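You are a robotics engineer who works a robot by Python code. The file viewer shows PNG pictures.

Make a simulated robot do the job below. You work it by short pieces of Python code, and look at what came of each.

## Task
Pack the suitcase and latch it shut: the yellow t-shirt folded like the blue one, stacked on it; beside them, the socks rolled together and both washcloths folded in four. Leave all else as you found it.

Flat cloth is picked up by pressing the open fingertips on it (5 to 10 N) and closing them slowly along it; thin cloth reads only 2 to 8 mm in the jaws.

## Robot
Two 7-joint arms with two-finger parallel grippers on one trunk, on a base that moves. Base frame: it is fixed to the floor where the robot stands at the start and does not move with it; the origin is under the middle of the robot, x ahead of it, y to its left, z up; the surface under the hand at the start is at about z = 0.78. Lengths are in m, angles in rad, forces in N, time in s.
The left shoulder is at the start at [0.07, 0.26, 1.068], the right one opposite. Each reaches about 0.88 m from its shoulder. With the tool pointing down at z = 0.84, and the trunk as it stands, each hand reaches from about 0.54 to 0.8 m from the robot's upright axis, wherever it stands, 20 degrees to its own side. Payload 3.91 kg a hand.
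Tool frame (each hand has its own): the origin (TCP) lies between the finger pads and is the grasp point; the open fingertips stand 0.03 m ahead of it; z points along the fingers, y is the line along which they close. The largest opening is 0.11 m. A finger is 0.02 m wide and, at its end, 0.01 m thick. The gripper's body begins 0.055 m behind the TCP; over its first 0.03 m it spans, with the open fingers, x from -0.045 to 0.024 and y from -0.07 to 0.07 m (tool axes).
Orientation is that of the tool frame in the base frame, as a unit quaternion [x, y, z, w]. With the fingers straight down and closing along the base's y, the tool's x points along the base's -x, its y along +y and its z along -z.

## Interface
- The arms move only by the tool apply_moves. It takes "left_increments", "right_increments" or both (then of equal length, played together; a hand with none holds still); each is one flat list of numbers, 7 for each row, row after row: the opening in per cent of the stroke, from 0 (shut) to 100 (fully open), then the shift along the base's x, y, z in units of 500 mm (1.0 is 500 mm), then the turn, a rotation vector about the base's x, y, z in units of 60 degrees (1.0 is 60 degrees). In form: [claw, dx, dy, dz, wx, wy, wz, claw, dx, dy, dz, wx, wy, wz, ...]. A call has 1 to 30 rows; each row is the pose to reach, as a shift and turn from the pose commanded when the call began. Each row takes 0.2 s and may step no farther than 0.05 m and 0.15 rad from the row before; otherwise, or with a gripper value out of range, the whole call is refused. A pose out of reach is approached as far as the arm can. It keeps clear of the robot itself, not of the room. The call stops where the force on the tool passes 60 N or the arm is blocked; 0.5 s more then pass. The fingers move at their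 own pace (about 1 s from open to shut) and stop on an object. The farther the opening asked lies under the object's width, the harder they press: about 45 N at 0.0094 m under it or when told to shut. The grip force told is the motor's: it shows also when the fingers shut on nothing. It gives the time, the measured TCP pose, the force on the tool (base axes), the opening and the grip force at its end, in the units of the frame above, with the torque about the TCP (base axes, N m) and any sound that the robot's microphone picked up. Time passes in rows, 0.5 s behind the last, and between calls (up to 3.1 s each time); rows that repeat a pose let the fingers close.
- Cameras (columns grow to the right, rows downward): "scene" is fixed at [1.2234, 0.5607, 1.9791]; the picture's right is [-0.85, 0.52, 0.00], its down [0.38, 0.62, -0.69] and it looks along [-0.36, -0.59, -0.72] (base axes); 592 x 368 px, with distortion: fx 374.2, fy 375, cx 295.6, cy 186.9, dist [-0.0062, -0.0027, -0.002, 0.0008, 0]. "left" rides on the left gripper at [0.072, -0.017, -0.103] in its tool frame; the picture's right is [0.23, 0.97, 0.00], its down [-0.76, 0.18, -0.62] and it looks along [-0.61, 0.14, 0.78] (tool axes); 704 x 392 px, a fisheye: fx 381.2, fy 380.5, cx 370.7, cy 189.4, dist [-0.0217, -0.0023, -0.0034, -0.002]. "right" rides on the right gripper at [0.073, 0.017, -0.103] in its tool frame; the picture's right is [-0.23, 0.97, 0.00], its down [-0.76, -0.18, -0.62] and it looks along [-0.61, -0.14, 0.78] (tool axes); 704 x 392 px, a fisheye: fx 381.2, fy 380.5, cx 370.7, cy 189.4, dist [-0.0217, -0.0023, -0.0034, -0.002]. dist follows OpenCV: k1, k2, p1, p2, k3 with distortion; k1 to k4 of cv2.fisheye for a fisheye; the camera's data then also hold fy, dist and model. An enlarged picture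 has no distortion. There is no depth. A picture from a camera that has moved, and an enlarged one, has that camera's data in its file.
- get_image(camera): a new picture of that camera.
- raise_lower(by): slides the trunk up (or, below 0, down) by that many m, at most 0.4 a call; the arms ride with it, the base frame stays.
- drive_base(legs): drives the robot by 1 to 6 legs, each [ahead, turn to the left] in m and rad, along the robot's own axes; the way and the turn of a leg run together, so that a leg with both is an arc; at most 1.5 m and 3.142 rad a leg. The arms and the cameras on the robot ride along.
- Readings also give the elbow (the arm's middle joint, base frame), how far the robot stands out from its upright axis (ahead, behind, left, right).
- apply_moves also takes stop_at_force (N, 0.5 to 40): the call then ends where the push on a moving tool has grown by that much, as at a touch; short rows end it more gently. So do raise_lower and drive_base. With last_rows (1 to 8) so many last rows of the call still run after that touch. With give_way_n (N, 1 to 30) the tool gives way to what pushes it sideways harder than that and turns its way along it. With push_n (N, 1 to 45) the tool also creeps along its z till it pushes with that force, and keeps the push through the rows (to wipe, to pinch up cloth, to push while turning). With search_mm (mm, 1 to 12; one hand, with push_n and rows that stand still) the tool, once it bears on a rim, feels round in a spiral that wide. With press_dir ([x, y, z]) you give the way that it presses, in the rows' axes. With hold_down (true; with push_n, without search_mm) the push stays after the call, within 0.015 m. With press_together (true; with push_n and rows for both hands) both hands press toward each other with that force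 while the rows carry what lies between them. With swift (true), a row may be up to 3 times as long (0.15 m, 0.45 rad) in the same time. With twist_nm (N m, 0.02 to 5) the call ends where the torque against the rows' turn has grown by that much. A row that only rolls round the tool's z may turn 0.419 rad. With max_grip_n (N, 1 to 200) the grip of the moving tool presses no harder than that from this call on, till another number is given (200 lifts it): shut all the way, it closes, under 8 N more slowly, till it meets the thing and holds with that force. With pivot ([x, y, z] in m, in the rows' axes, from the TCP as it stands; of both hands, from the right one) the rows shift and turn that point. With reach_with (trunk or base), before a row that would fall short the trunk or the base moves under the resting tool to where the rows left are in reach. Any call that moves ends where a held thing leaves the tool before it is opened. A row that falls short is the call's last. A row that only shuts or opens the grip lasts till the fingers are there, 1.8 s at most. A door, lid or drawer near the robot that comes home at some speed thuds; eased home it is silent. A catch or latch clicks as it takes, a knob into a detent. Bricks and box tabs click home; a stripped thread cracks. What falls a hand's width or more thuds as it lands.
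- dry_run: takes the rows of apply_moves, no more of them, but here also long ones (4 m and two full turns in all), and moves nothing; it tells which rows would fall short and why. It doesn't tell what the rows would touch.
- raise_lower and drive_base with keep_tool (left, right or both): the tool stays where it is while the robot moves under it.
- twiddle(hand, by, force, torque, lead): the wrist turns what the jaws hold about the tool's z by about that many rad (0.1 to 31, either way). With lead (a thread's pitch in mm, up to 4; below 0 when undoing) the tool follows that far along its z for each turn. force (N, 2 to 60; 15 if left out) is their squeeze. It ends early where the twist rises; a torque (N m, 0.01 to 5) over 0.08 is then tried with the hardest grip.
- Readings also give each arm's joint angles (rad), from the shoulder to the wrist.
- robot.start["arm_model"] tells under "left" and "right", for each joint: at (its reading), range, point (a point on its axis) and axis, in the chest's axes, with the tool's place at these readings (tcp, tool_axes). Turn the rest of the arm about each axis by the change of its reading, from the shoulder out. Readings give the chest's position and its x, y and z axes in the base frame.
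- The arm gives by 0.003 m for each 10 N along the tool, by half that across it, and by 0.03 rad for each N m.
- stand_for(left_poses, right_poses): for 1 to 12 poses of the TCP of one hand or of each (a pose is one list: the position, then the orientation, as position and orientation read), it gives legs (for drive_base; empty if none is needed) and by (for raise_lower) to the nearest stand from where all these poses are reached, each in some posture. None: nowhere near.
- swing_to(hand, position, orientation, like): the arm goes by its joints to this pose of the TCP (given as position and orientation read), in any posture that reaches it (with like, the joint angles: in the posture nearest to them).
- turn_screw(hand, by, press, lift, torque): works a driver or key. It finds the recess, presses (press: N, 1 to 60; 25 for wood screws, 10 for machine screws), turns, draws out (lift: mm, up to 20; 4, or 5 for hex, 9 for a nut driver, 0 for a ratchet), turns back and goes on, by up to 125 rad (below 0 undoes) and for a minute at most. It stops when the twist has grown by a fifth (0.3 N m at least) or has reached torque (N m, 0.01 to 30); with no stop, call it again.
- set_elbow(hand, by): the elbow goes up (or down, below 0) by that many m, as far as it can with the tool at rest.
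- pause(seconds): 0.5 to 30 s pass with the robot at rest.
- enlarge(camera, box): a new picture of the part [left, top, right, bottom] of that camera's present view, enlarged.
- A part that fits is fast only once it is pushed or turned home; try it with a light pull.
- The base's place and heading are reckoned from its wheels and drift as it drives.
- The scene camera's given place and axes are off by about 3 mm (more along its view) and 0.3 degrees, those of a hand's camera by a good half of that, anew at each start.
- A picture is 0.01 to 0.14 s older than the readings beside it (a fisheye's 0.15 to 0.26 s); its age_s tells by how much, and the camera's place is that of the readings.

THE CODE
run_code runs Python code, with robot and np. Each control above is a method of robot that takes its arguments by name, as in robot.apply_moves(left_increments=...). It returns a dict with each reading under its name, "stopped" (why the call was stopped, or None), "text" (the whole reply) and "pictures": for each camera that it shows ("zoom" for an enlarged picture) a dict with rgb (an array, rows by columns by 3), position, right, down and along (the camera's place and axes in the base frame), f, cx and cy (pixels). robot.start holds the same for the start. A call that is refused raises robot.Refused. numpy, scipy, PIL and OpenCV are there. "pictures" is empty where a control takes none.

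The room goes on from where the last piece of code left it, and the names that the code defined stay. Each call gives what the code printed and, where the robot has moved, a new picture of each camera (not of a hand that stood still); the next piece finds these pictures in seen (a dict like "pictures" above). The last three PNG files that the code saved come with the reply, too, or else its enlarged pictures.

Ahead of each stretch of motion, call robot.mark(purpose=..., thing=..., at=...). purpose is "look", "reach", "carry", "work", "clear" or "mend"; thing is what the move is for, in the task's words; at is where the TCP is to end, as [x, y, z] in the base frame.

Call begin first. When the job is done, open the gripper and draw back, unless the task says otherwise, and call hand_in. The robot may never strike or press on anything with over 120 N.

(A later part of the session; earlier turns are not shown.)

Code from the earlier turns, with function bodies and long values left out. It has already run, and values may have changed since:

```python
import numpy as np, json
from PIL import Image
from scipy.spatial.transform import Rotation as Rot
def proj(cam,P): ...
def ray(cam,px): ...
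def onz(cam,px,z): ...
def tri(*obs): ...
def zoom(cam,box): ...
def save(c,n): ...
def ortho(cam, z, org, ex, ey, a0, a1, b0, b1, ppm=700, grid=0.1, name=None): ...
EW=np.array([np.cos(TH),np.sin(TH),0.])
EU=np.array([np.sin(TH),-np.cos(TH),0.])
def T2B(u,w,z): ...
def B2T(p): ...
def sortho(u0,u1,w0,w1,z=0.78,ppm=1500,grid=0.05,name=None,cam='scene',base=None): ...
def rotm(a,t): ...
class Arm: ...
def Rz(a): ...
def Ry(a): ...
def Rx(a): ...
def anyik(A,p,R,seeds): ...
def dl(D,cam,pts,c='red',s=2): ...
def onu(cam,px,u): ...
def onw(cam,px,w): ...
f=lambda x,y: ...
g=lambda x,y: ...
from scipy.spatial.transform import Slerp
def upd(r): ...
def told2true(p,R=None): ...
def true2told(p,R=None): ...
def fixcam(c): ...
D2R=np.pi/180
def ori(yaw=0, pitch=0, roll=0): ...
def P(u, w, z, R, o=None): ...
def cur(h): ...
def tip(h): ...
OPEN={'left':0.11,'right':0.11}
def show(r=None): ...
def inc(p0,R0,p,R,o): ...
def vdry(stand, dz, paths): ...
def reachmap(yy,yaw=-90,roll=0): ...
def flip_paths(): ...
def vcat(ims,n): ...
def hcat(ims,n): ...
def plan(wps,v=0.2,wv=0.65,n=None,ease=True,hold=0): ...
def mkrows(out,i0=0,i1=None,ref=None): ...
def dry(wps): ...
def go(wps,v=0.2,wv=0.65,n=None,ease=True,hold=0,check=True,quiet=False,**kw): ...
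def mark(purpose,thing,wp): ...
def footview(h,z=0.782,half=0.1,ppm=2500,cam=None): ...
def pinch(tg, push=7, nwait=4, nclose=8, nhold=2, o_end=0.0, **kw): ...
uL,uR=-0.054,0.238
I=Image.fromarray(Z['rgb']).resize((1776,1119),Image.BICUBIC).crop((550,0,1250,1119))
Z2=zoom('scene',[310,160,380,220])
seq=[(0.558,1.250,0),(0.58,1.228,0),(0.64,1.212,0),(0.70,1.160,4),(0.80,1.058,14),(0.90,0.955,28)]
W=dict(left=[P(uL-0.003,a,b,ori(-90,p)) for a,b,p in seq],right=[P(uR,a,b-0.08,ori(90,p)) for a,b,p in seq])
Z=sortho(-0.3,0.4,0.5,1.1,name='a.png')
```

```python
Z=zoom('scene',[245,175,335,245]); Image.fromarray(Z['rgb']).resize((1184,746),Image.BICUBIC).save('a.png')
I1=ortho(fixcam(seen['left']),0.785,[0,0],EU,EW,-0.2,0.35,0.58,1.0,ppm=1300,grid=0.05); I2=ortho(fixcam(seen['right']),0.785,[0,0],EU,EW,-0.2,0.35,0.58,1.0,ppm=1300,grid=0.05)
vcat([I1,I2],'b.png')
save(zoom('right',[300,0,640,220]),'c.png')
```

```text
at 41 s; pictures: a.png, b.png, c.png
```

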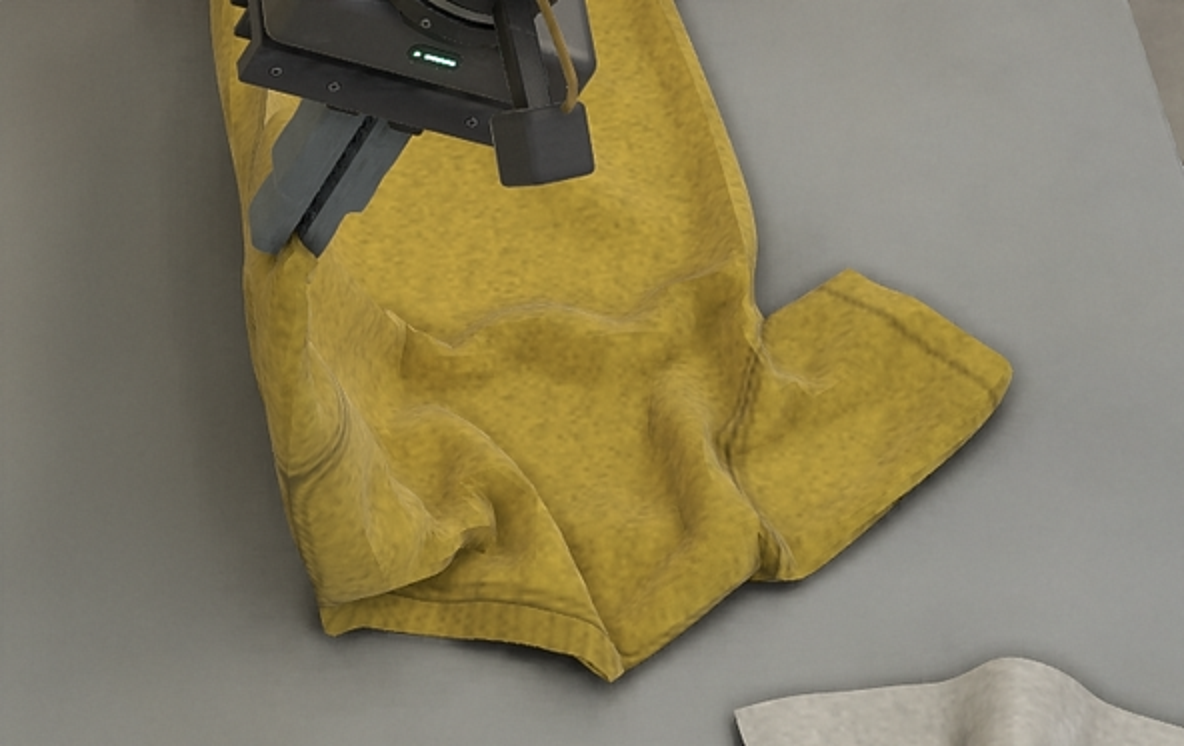

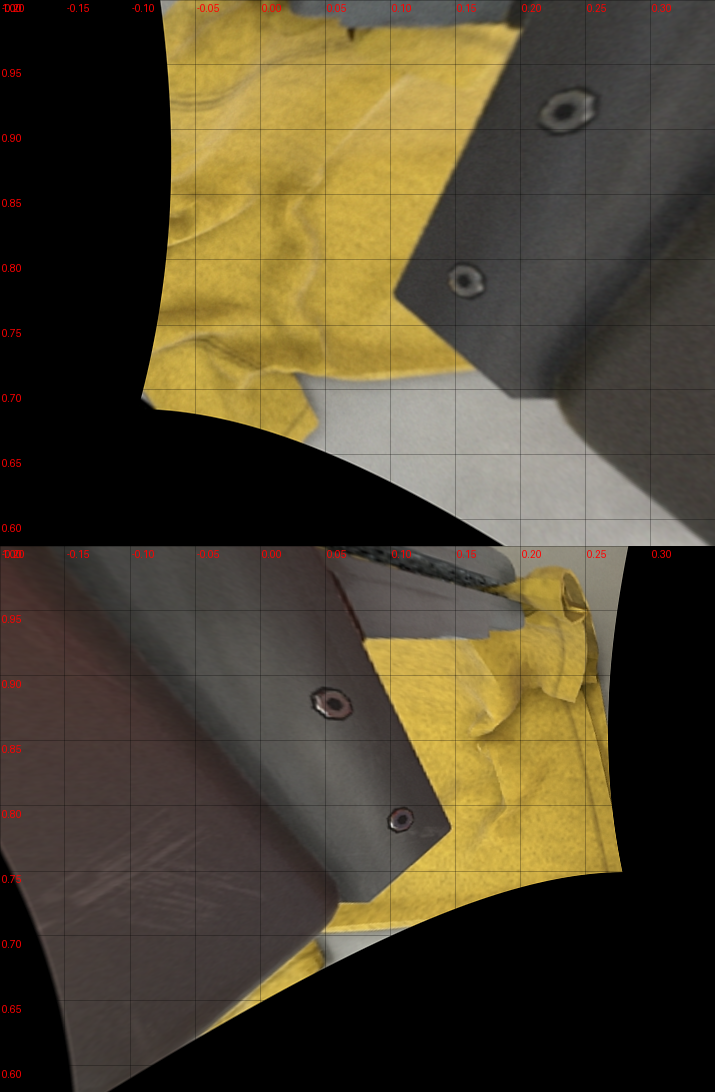

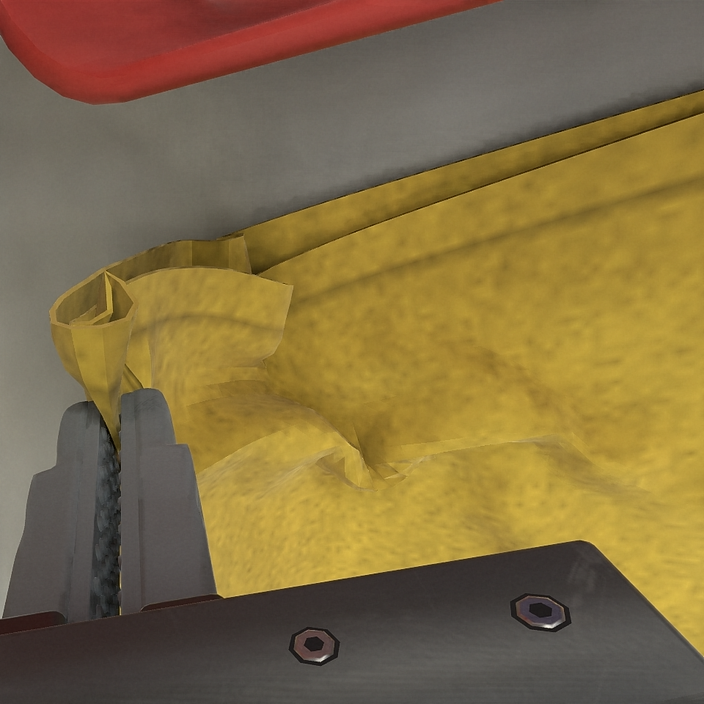

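```python
def handpts(h,p,R,o=0.0):
    # rough hull points of hand, camera and wrist in table axes
    sy=-0.017 if h=='left' else 0.017
    pts={'finger':[(x,s*(o/2+0.012),z) for x in(-.01,.01) for s in(-1,1) for z in(0.03,-0.05)],
         'body':[(x,y,z) for x in(-.045,.024) for y in(-.07,0,.07) for z in(-.055,-.11)],
         'cam':[(0.073+a,sy+b,-0.113+c) for a in(-.02,.022) for b in(-.022,.022) for c in(-.022,.02)],
         'wrist':[(.055*np.cos(t),.055*np.sin(t),z) for t in np.linspace(0,6.28,12) for z in(-.14,-.19,-.24)]}
    return {k:np.array([B2T(p+R@np.array(q)) for q in v]) for k,v in pts.items()}
def boxd(q,lo,hi):
    d=np.maximum(lo-q,q-hi); return np.linalg.norm(np.maximum(d,0),axis=1)+np.minimum(d.max(1),0)
LID=dict(a=106*D2R)
def clear(h,wp):
    out={}
    for k,q in handpts(h,wp[0],wp[1],wp[2] or OPEN[h]).items():
        walls=min(boxd(q,np.array(lo),np.array(hi)).min() for lo,hi in[((.305,.609,.78),(.312,.907,.867)),((.745,.609,.78),(.752,.907,.867)),((.305,.609,.78),(.752,.616,.867)),((.305,.9,.78),(.752,.907,.867))])
        a=LID['a']; d=q[:,1:]-[0.909,0.868]; e1=np.array([-np.cos(a),np.sin(a)]); e2=np.array([np.sin(a),np.cos(a)])
        ql=np.c_[q[:,0],d@e1,d@e2]; lid=boxd(ql,np.array([.305,0,0]),np.array([.752,.3,.027])).min()
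        out[k]=(round(float(walls),3),round(float(lid),3),round(float(q[:,2].min()-0.781),3))
    return out
Ls=[(-0.065,0.99,0.865,45),(-0.062,0.93,0.872,38),(-0.06,0.87,0.84,28),(-0.058,0.845,0.80,20)]
Rs=[(0.232,0.97,0.812,42),(0.232,0.96,0.812,40),(0.232,0.95,0.805,38),(0.232,0.943,0.797,35)]
W=dict(left=[P(u,w,z,ori(-90,p)) for u,w,z,p in Ls],right=[P(u,w,z,ori(90,p,15)) for u,w,z,p in Rs])
print(dry(W))
for wp in W['right']: print(clear('right',wp))
```

```text
every row is in reach
{'finger': (0.082, 0.084, 0.021), 'body': (0.072, 0.072, 0.037), 'cam': (0.029, 0.047, 0.103), 'wrist': (0.091, 0.094, 0.115)}
{'finger': (0.076, 0.081, 0.021), 'body': (0.072, 0.072, 0.04), 'cam': (0.033, 0.053, 0.107), 'wrist': (0.095, 0.097, 0.12)}
{'finger': (0.071, 0.082, 0.015), 'body': (0.072, 0.072, 0.036), 'cam': (0.03, 0.058, 0.104), 'wrist': (0.093, 0.099, 0.118)}
{'finger': (0.068, 0.084, 0.007), 'body': (0.072, 0.072, 0.034), 'cam': (0.028, 0.058, 0.102), 'wrist': (0.092, 0.098, 0.118)}
at 41 s; pictures: scene
```

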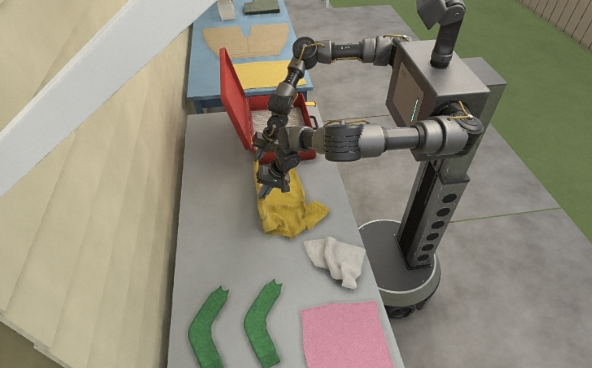

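```python
mark("work","yellow t-shirt",W['left'][-1])
r=go(W,v=0.08,wv=0.35)
Z=sortho(-0.3,0.4,0.5,1.1,name='a.png')
Z=zoom('scene',[235,160,335,245]); Image.fromarray(Z['rgb']).resize((1184,746),Image.BICUBIC).save('b.png')
```

```text
rows 21
left tip [-0.0581  0.8462  0.8007] zdir [ 0.    0.34 -0.94] F [ 0.6 -0.1  0.1] w 0.003 gf 45.7 q [ 1.42  0.19 -2.09  1.3  -0.86 -0.32  1.13]
right tip [0.2319 0.9427 0.7969] zdir [ 0.25  0.56 -0.79] F [-0.5  1.6  0.5] w 0.0033 gf 45.1 q [ 1.31  0.   -2.14  0.84 -0.84 -0.49  1.02]
t 46.0 base [0.0648 0.2182] head -0.5 chest z 1.2834
at 46 s; pictures: scene, right, left, a.png, b.png
```

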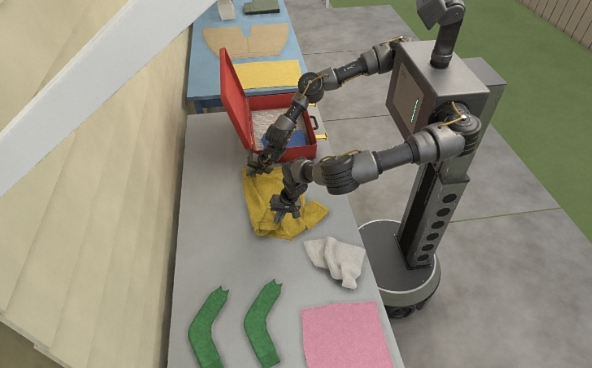

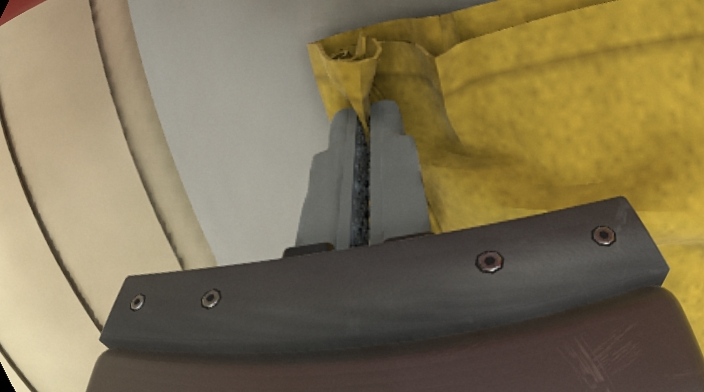

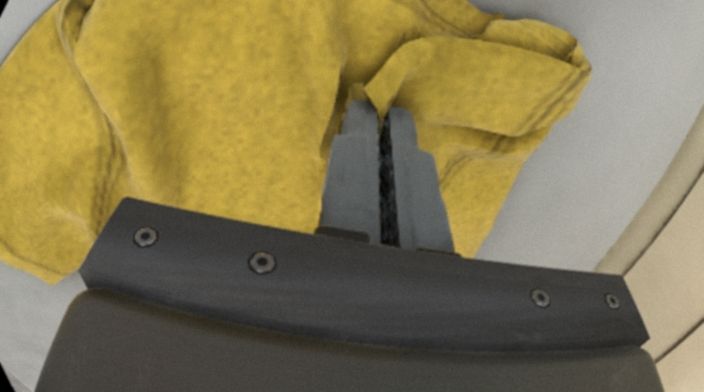

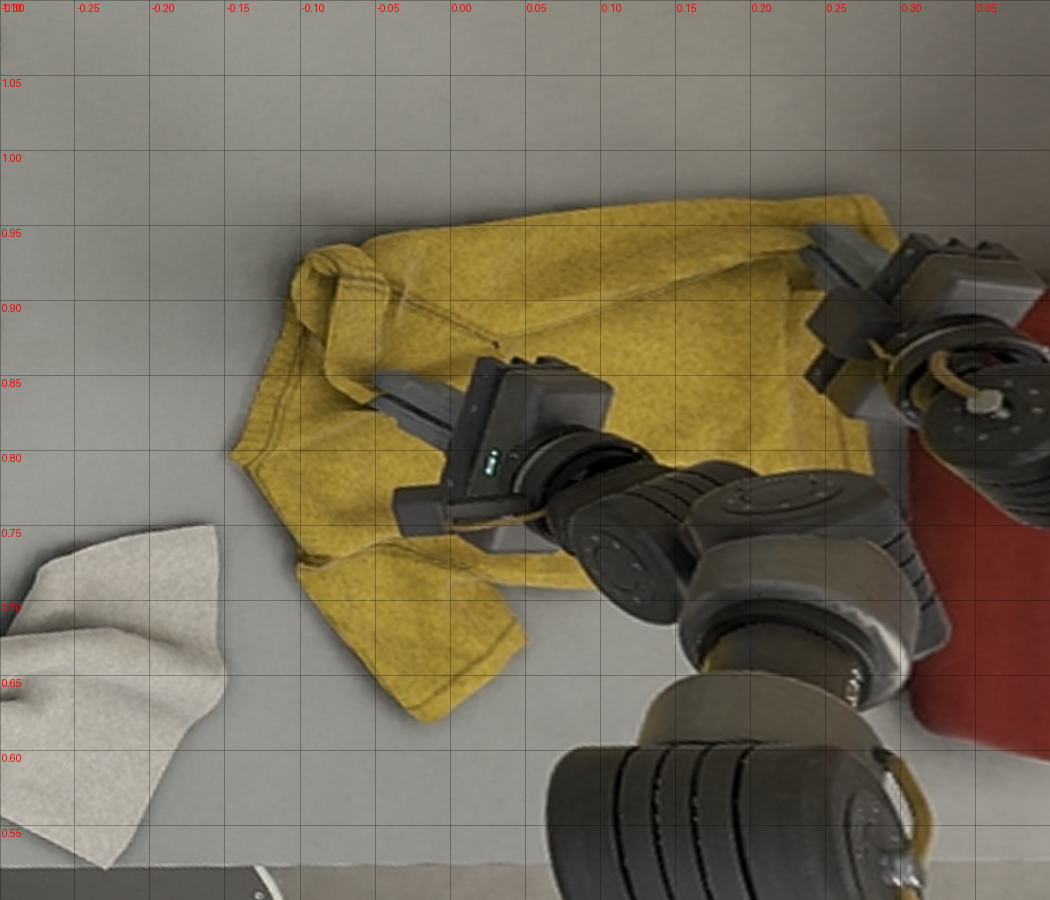

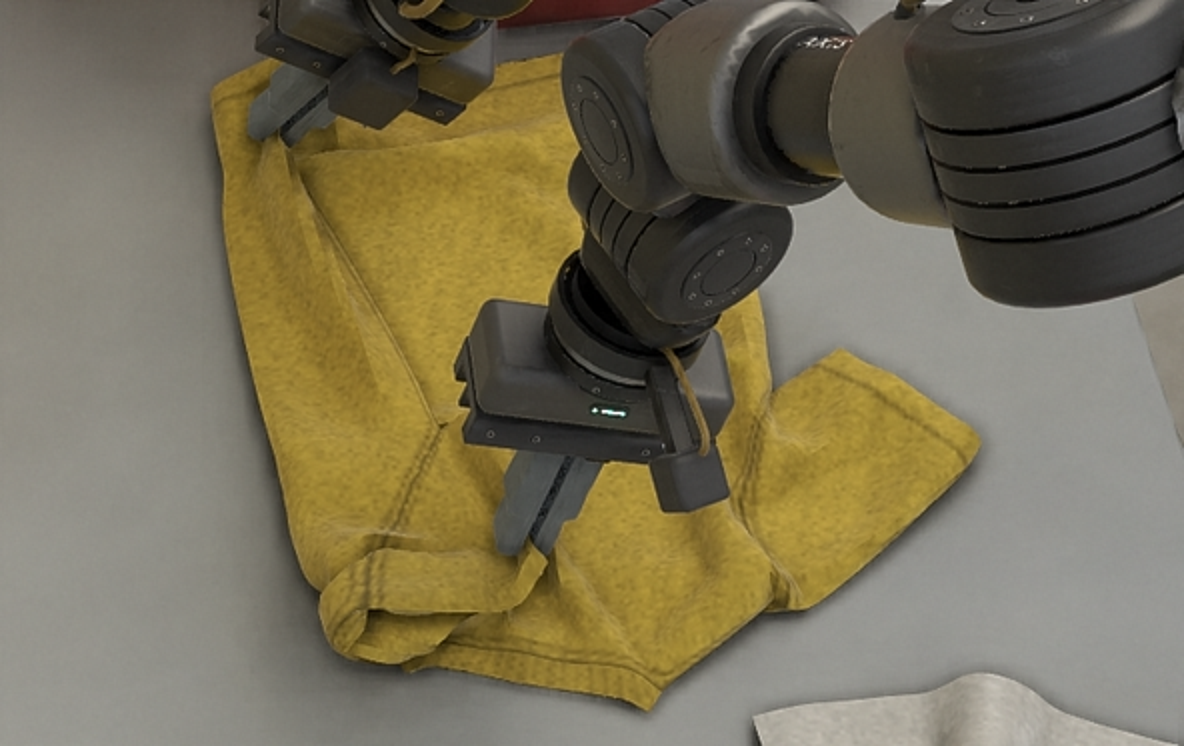

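```python
W=dict(left=[P(-0.058,0.84,0.80,ori(-90,20),0.025),P(-0.056,0.825,0.812,ori(-90,18),0.04),P(-0.04,0.76,0.87,ori(-80,8),0.04),P(-0.02,0.66,0.90,ori(-65,0),0.04)],
       right=[P(0.232,0.936,0.798,ori(90,35,15),0.025),P(0.232,0.915,0.808,ori(90,33,15),0.04),P(0.235,0.83,0.87,ori(90,15,8),0.04),P(0.24,0.745,0.90,ori(90,0),0.04)])
mark("clear","yellow t-shirt",W['left'][-1])
r=go(W,v=0.15)
Z=sortho(-0.3,0.4,0.5,1.1,name='a.png')
I1=ortho(fixcam(seen['left']),0.785,[0,0],EU,EW,-0.2,0.35,0.58,1.0,ppm=1300,grid=0.05); I2=ortho(fixcam(seen['right']),0.785,[0,0],EU,EW,-0.2,0.35,0.58,1.0,ppm=1300,grid=0.05)
vcat([I1,I2],'b.png')
```

```text
rows 11
left tip [-0.0204  0.659   0.9005] zdir [ 0.  0. -1.] F [0.1 0.  0.1] w 0.0403 gf 0.0 q [ 1.58  0.21 -1.92  1.91 -1.24 -0.1   2.12]
right tip [0.2407 0.7452 0.9009] zdir [ 0.  0. -1.] F [-0.3  0.1 -0.2] w 0.0403 gf 0.1 q [ 1.59  0.37 -1.92  1.65 -1.23 -0.01  1.27]
t 49.0 base [0.0648 0.2182] head -0.5 chest z 1.2827
at 49 s; pictures: scene, right, left, a.png, b.png
```

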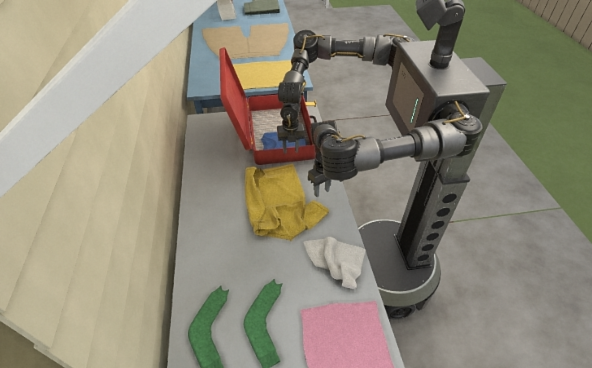

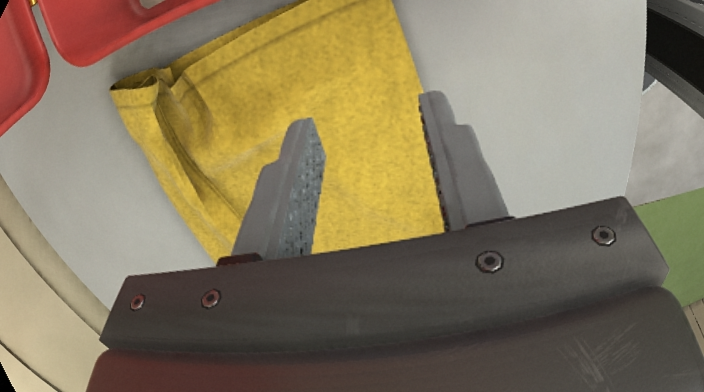

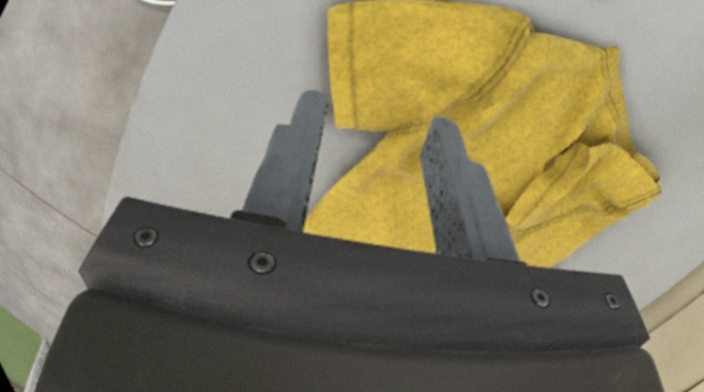

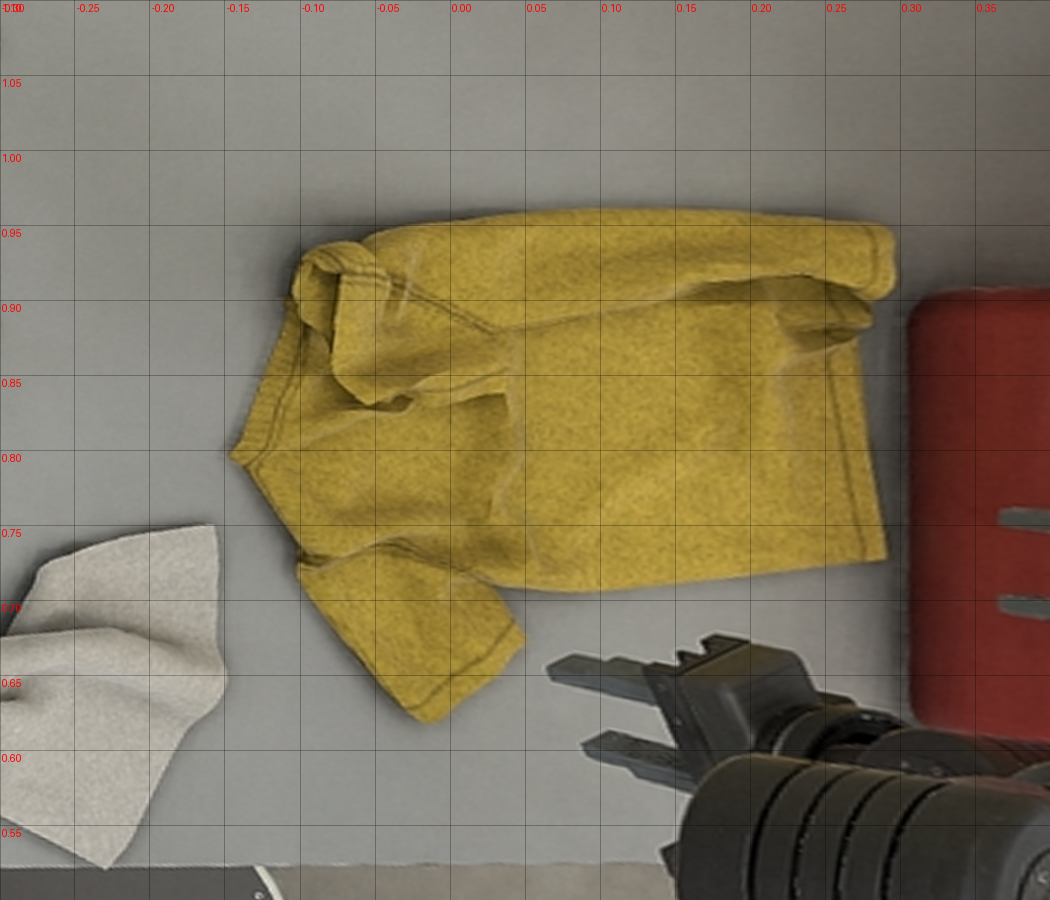

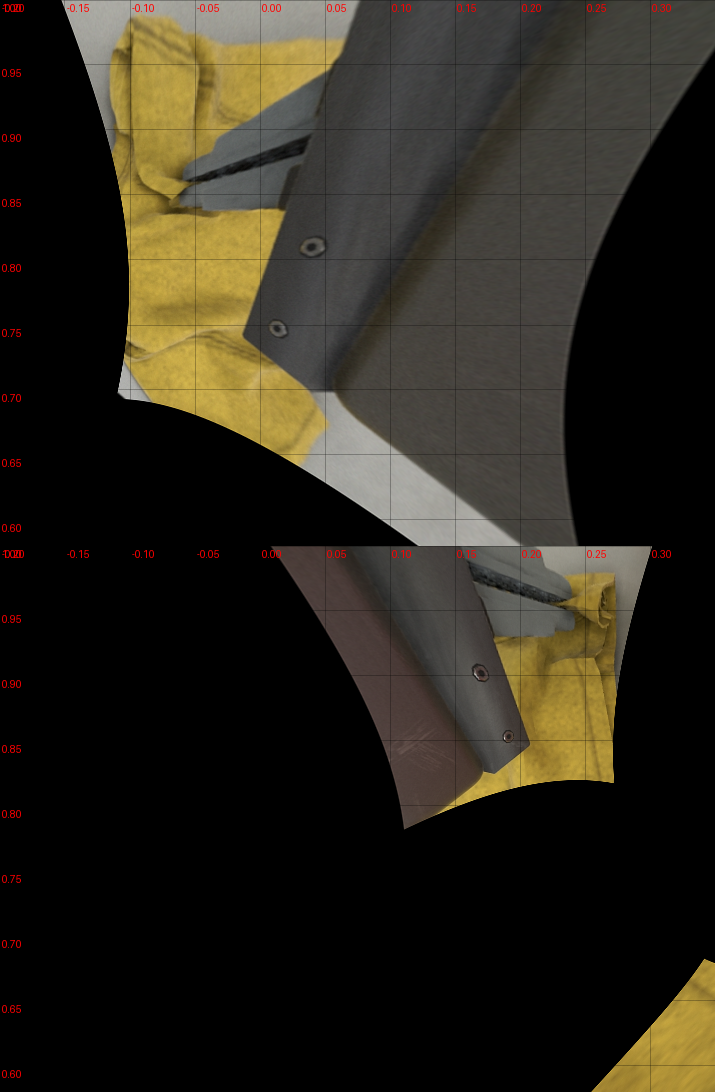

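```python
def pic(h): return fixcam(robot.get_image(camera=h)['pictures'][h])
def big(Z,n,s=2): Image.fromarray(Z['rgb']).resize((Z['rgb'].shape[1]*s,Z['rgb'].shape[0]*s),Image.BICUBIC).save(n)
big(zoom('scene',[235,160,335,245]),'a.png')
hcat([Image.fromarray(zoom('left',[470,0,700,270])['rgb']),Image.fromarray(zoom('right',[80,20,300,270])['rgb'])],'b.png')
I1=ortho(pic('left'),0.785,[0,0],EU,EW,-0.2,0.35,0.58,1.0,ppm=1300,grid=0.05); I2=ortho(pic('right'),0.785,[0,0],EU,EW,-0.2,0.35,0.58,1.0,ppm=1300,grid=0.05)
vcat([I1,I2],'c.png')
```

```text
at 49 s; pictures: a.png, b.png, c.png
```

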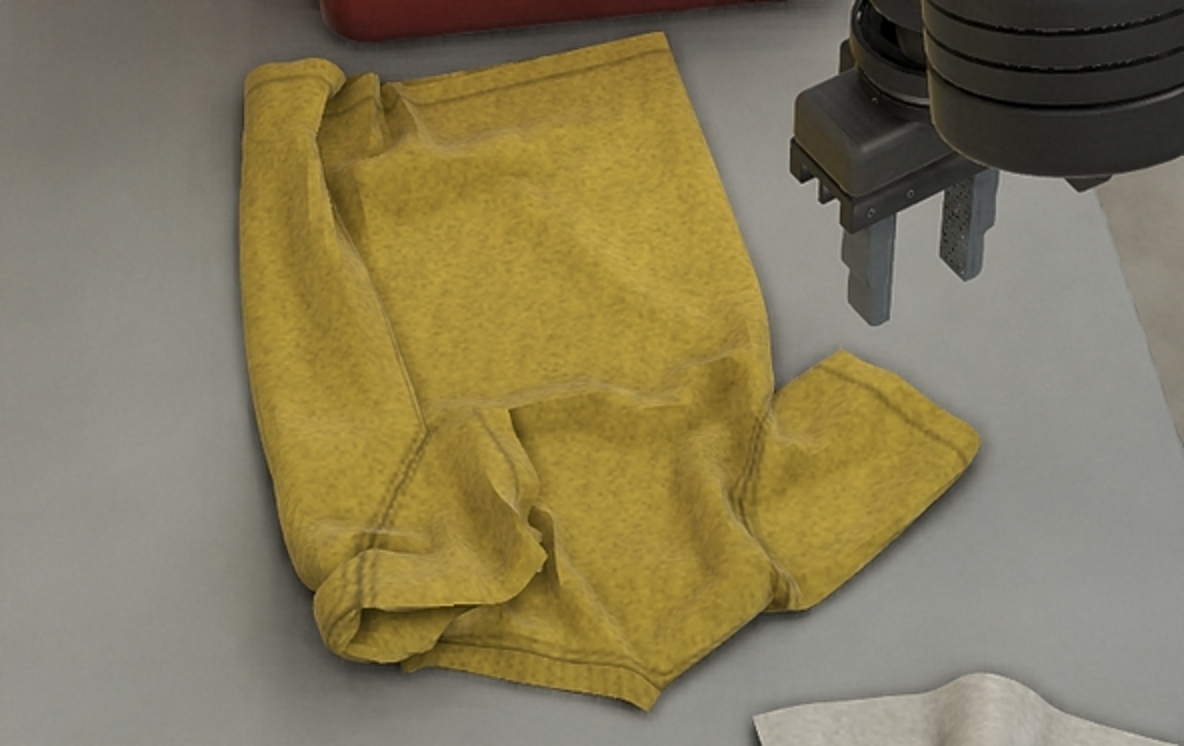

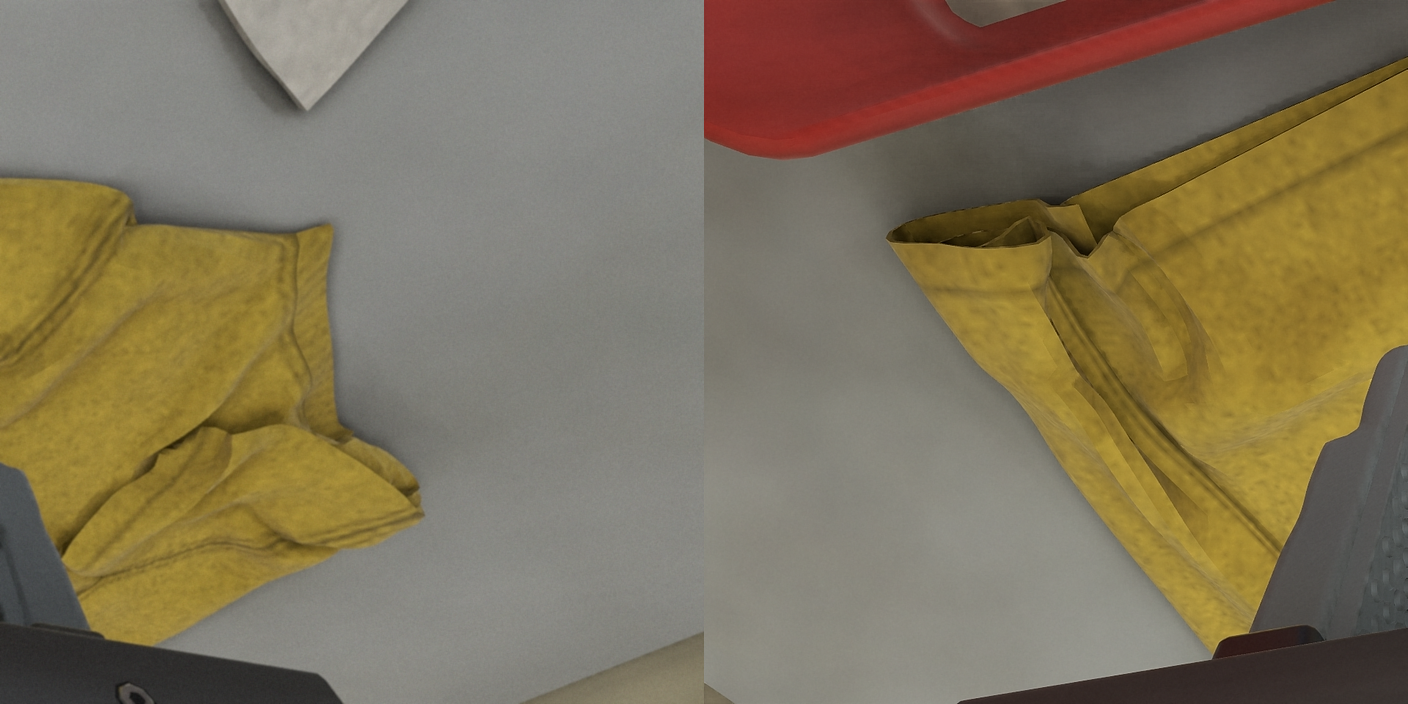

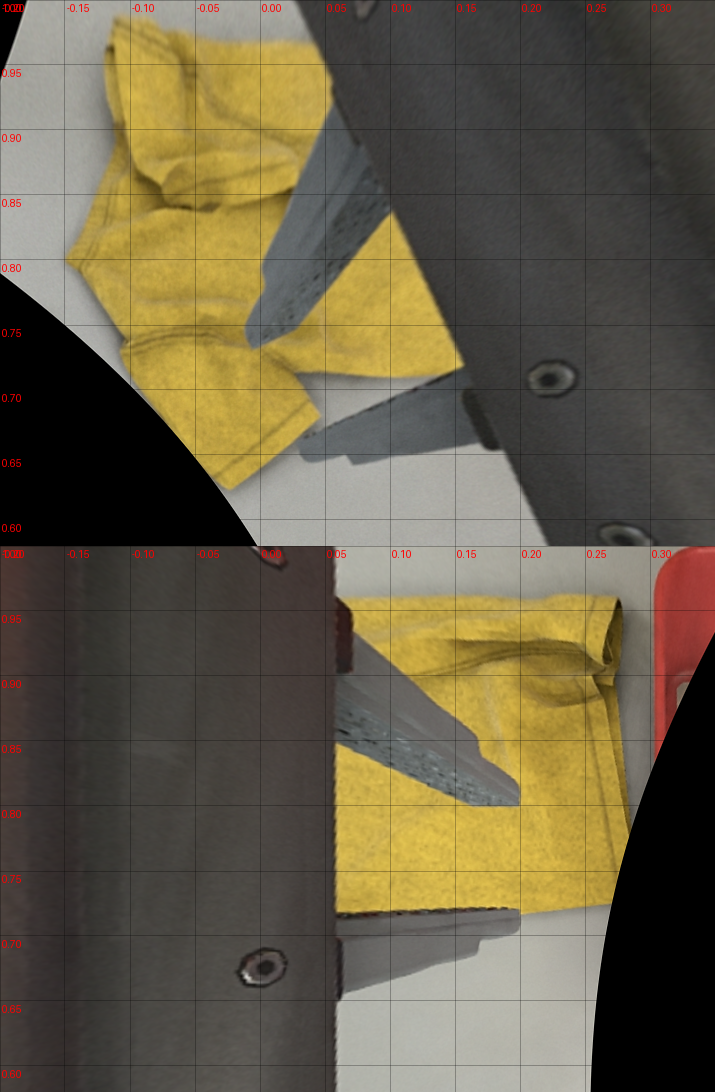

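```python
Za=zoom('scene',[235,160,335,245]); Zl=fixcam(zoom('left',[470,0,700,270]))
def tt(*obs):
    p,e=tri(*obs); return B2T(p),np.round(e,4)
print('near tip',tt((Za,g(648,711)),(Zl,(333,224))))
print('loop seam',tt((Za,g(362,608)),(Zl,(423,515))))
print('far tip',tt((Za,g(405,668)),(Zl,(351,433))))
print('edge kink',tt((Za,g(515,597)),(Zl,(295,426))))
print('sleeve tip',B2T(onz(Za,g(980,440),0.783)),B2T(onz(Za,g(965,468),0.783)),B2T(onz(Za,g(840,348),0.783)))
```

```text
near tip (array([-0.1511,  0.7974,  0.7862]), array([0.002, 0.002]))
loop seam (array([-0.1081,  0.9171,  0.8291]), array([0.0025, 0.0025]))
far tip (array([-0.1125,  0.9007,  0.7857]), array([0.0011, 0.0011]))
edge kink (array([-0.0969,  0.8494,  0.8093]), array([0.0024, 0.0024]))
sleeve tip [-0.0183  0.6182  0.783 ] [-0.0342  0.6287  0.783 ] [0.0491 0.6736 0.783 ]
at 49 s; pictures: 067_zoom.png, 068_zoom.png
```

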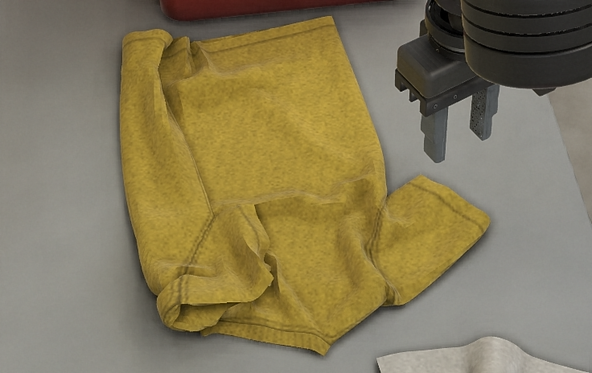

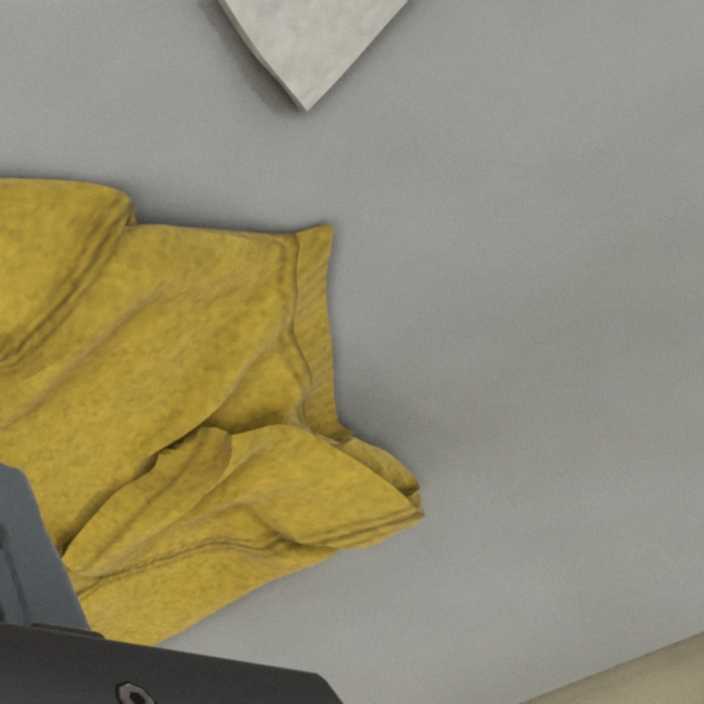

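```python
Wt=dict(left=[P(-0.10,0.79,0.875,ori(-98),0.065),P(-0.135,0.838,0.825,ori(-109),0.0735),P(-0.1255,0.8425,0.789,ori(-109),0.0735),P(-0.195,0.86,0.783,ori(-88),0.0735)])
print(dry(Wt))
```

```text
every row is in reach
at 49 s; pictures: scene
```

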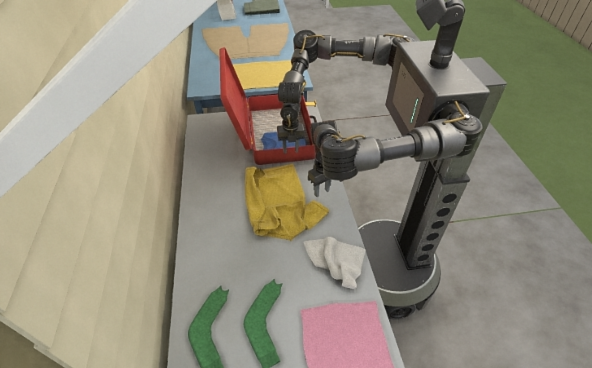

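```python
mark("mend","yellow t-shirt",Wt['left'][-1])
r=go(dict(left=Wt['left'][:3]),v=0.15)
def slide(tg,push=4,nwait=3,n=8,**kw):
    out={}
    for h,(p,R,o) in tg.items():
        p0,R0=cur(h); o=OPEN[h] if o is None else o; p=np.array(p); p[2]=p0[2]
        sl=Slerp([0,1],Rot.from_matrix([R0,R]))
        out[h]=[(p0,R0,OPEN[h])]*nwait+[(p0+(p-p0)*s,sl(s).as_matrix(),OPEN[h]+(o-OPEN[h])*s) for s in np.linspace(0,1,n+1)[1:]]
        OPEN[h]=o
    r=upd(robot.apply_moves(**mkrows(out),push_n=push,**kw)); show(r); return r
r=slide(dict(left=Wt['left'][3]),nwait=4)
Z=sortho(-0.3,0.4,0.5,1.1,name='a.png')
```

```text
rows 12
left tip [-0.1251  0.8426  0.7884] zdir [-0.  0. -1.] F [-0.   0.1  0.1] w 0.0716 gf 0.1 q [ 1.43  0.14 -2.23  0.93 -0.92  0.26  0.59]
right tip [0.2404 0.7455 0.9005] zdir [ 0.01  0.   -1.  ] F [-0.1  0.1  0. ] w 0.0403 gf 0.1 q [ 1.58  0.37 -1.92  1.64 -1.23 -0.02  1.27]
t 52.2 base [0.0648 0.2182] head -0.5 chest z 1.284
left tip [-0.1946  0.8596  0.7822] zdir [-0.   -0.01 -1.  ] F [ 0.8 -0.4  4.8] w 0.0736 gf 0.2 q [ 1.37  0.21 -2.17  0.75 -0.97  0.31  0.73]
right tip [0.2411 0.7452 0.9006] zdir [ 0.  0. -1.] F [-0.   0.1 -0.1] w 0.0403 gf 0.0 q [ 1.58  0.37 -1.92  1.64 -1.23 -0.02  1.27]
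t 55.2 base [0.0649 0.2181] head -0.5 chest z 1.284
at 55 s; pictures: scene, left, a.png
```

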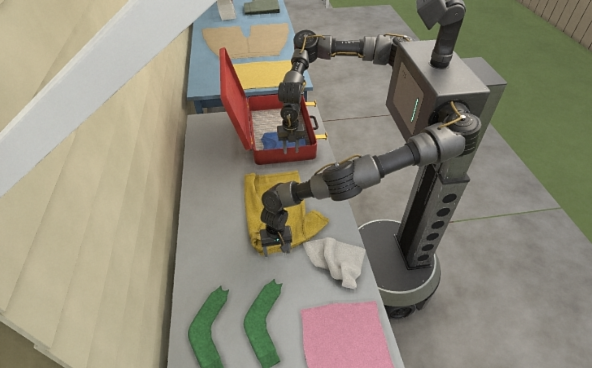

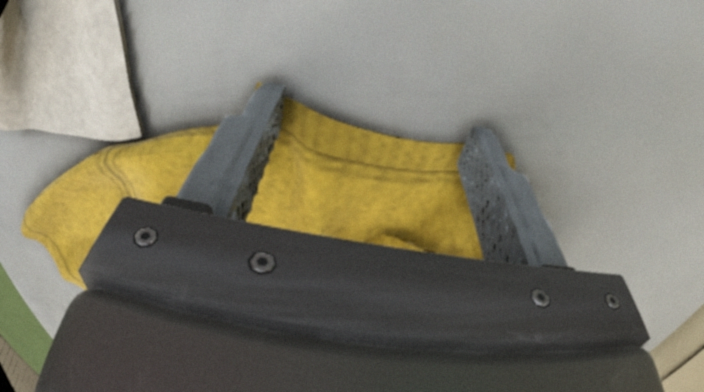

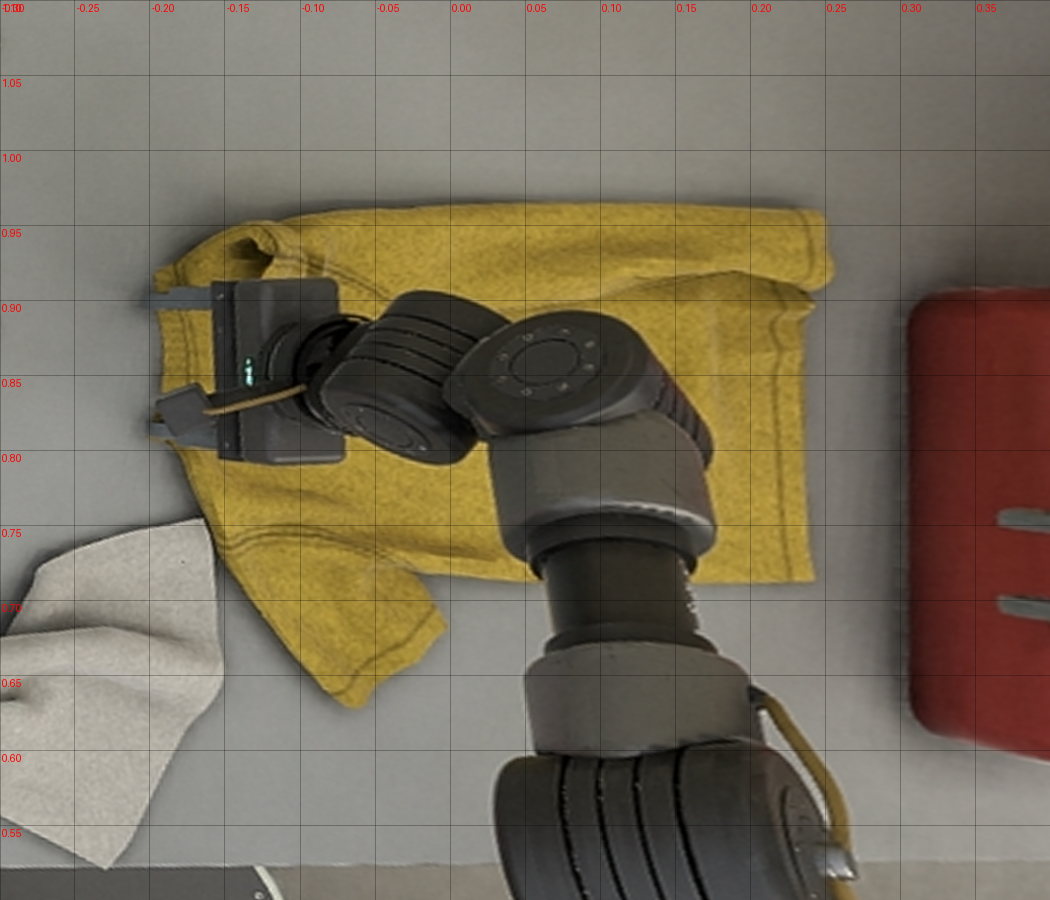

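```python
def corner_grasp(cu,cw,bis_deg,yaw,bite=0.03,o=0.04,z=0.80):
    d=np.array([np.cos(bis_deg*D2R),np.sin(bis_deg*D2R)]); c=np.array([cu,cw])+d*(bite-o/2)
    return P(c[0],c[1],z,ori(yaw),o)
gL=corner_grasp(-0.063,0.628,90,-90,bite=0.033); gR=corner_grasp(0.241,0.713,125,120,bite=0.033)
print(clear('right',P(0.234,0.724,0.781,ori(120),0.04)))
t=tip('left')
W=dict(left=[P(t[0],t[1]-0.005,0.815,ori(-88),0.07),P(-0.14,0.76,0.865,ori(-90),0.05),P(-0.07,0.65,0.83,ori(-90),0.04),gL],
       right=[P(0.24,0.743,0.893,ori(92),0.04),P(0.236,0.733,0.86,ori(105),0.04),P(0.234,0.724,0.82,ori(118),0.04),gR])
mark("reach","yellow t-shirt",gL)
r=go(W,v=0.18)
hcat([footview('left'),footview('right')],'b.png')
Z=sortho(-0.3,0.4,0.5,1.1,name='a.png')
```

```text
{'finger': (0.046, 0.171, 0.0), 'body': (0.015, 0.141, 0.085), 'cam': (0.037, 0.138, 0.123), 'wrist': (0.086, 0.16, 0.17)}
rows 11
left tip [-0.0629  0.641   0.7981] zdir [ 0.  0. -1.] F [ 0.  -0.1  0.1] w 0.0406 gf 0.0 q [ 1.37  0.29 -2.02  1.83 -1.12 -0.31  1.51]
right tip [0.2333 0.7229 0.7997] zdir [ 0. -0. -1.] F [-0.1 -0.   0. ] w 0.0403 gf 0.1 q [ 1.43  0.31 -2.06  1.55 -1.04 -0.12  0.7 ]
t 57.9 base [0.0648 0.2182] head -0.5 chest z 1.2844
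at 58 s; pictures: scene, right, left, b.png, a.png
```

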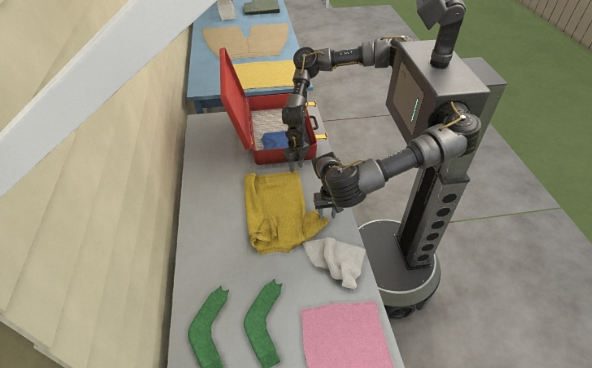

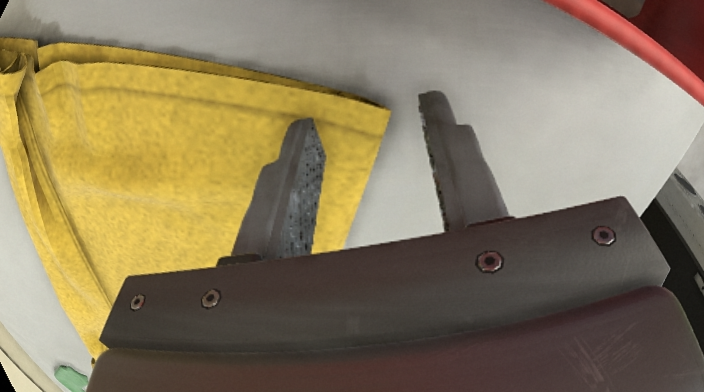

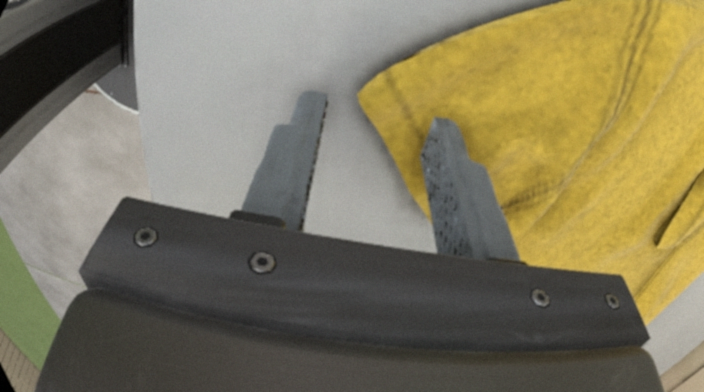

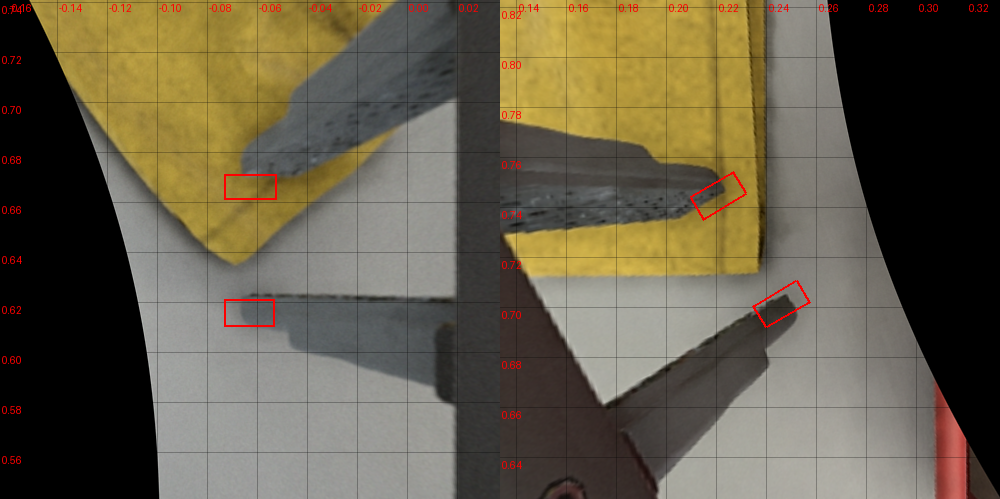

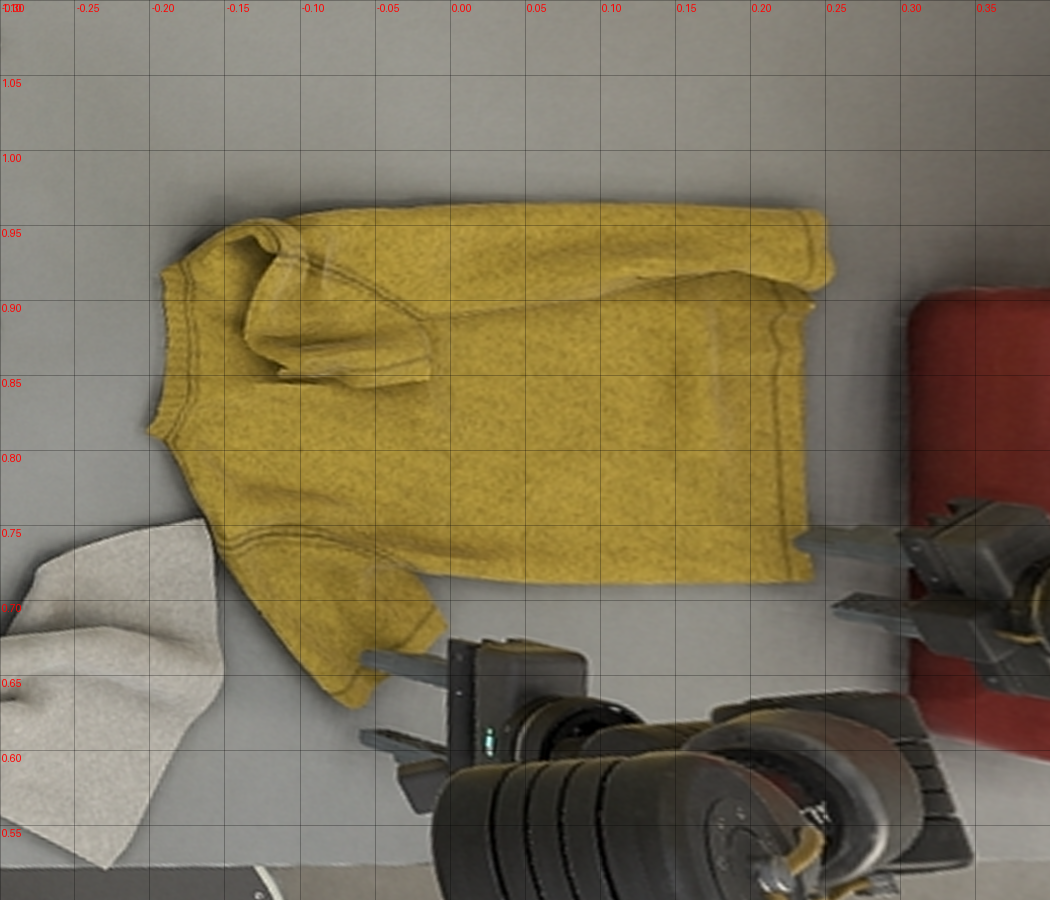

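```python
def pinch(tg,shift=None,push=7,nwait=4,nclose=6,nhold=2,o_end=0.0,**kw):
    out={}
    for h,(p,R,o) in tg.items():
        p0,R0=cur(h); o=OPEN[h] if o is None else o; sh=np.zeros(3) if not shift or h not in shift else T2B(*shift[h],0)
        l=[(p0+(p-p0)*s,R,o) for s in(0.6,1.0)]+[(p,R,o)]*nwait
        l+=[(p+sh*(i+1)/nclose,R,o+(o_end-o)*(i+1)/nclose) for i in range(nclose)]+[(p+sh,R,o_end)]*nhold
        out[h]=l; OPEN[h]=o_end
    r=upd(robot.apply_moves(**mkrows(out),push_n=push,**kw)); show(r); return r
def dv(deg,l): return (l*np.cos(deg*D2R),l*np.sin(deg*D2R))
gL=P(-0.067,0.645,0.787,ori(-90),0.04); gR=P(0.2295,0.7245,0.787,ori(120),0.04)
mark("reach","yellow t-shirt",gL)
r=pinch(dict(left=gL,right=gR),shift=dict(left=dv(90,0.016),right=dv(120,0.016)),nclose=8)
```

```text
left tip [-0.0676  0.6603  0.7823] zdir [-0.01  0.01 -1.  ] F [ 0.3 -1.1  4.9] w 0.0023 gf 45.0 q [ 1.35  0.29 -2.02  1.72 -1.09 -0.29  1.41]
right tip [0.2211 0.7385 0.7822] zdir [-0.01  0.01 -1.  ] F [ 0.8 -1.5  7.3] w 0.004 gf 4.6 q [ 1.39  0.26 -2.05  1.43 -1.01 -0.11  0.65]
t 61.3 base [0.0648 0.2181] head -0.5 chest z 1.2844
at 61 s; pictures: scene, right, left
```

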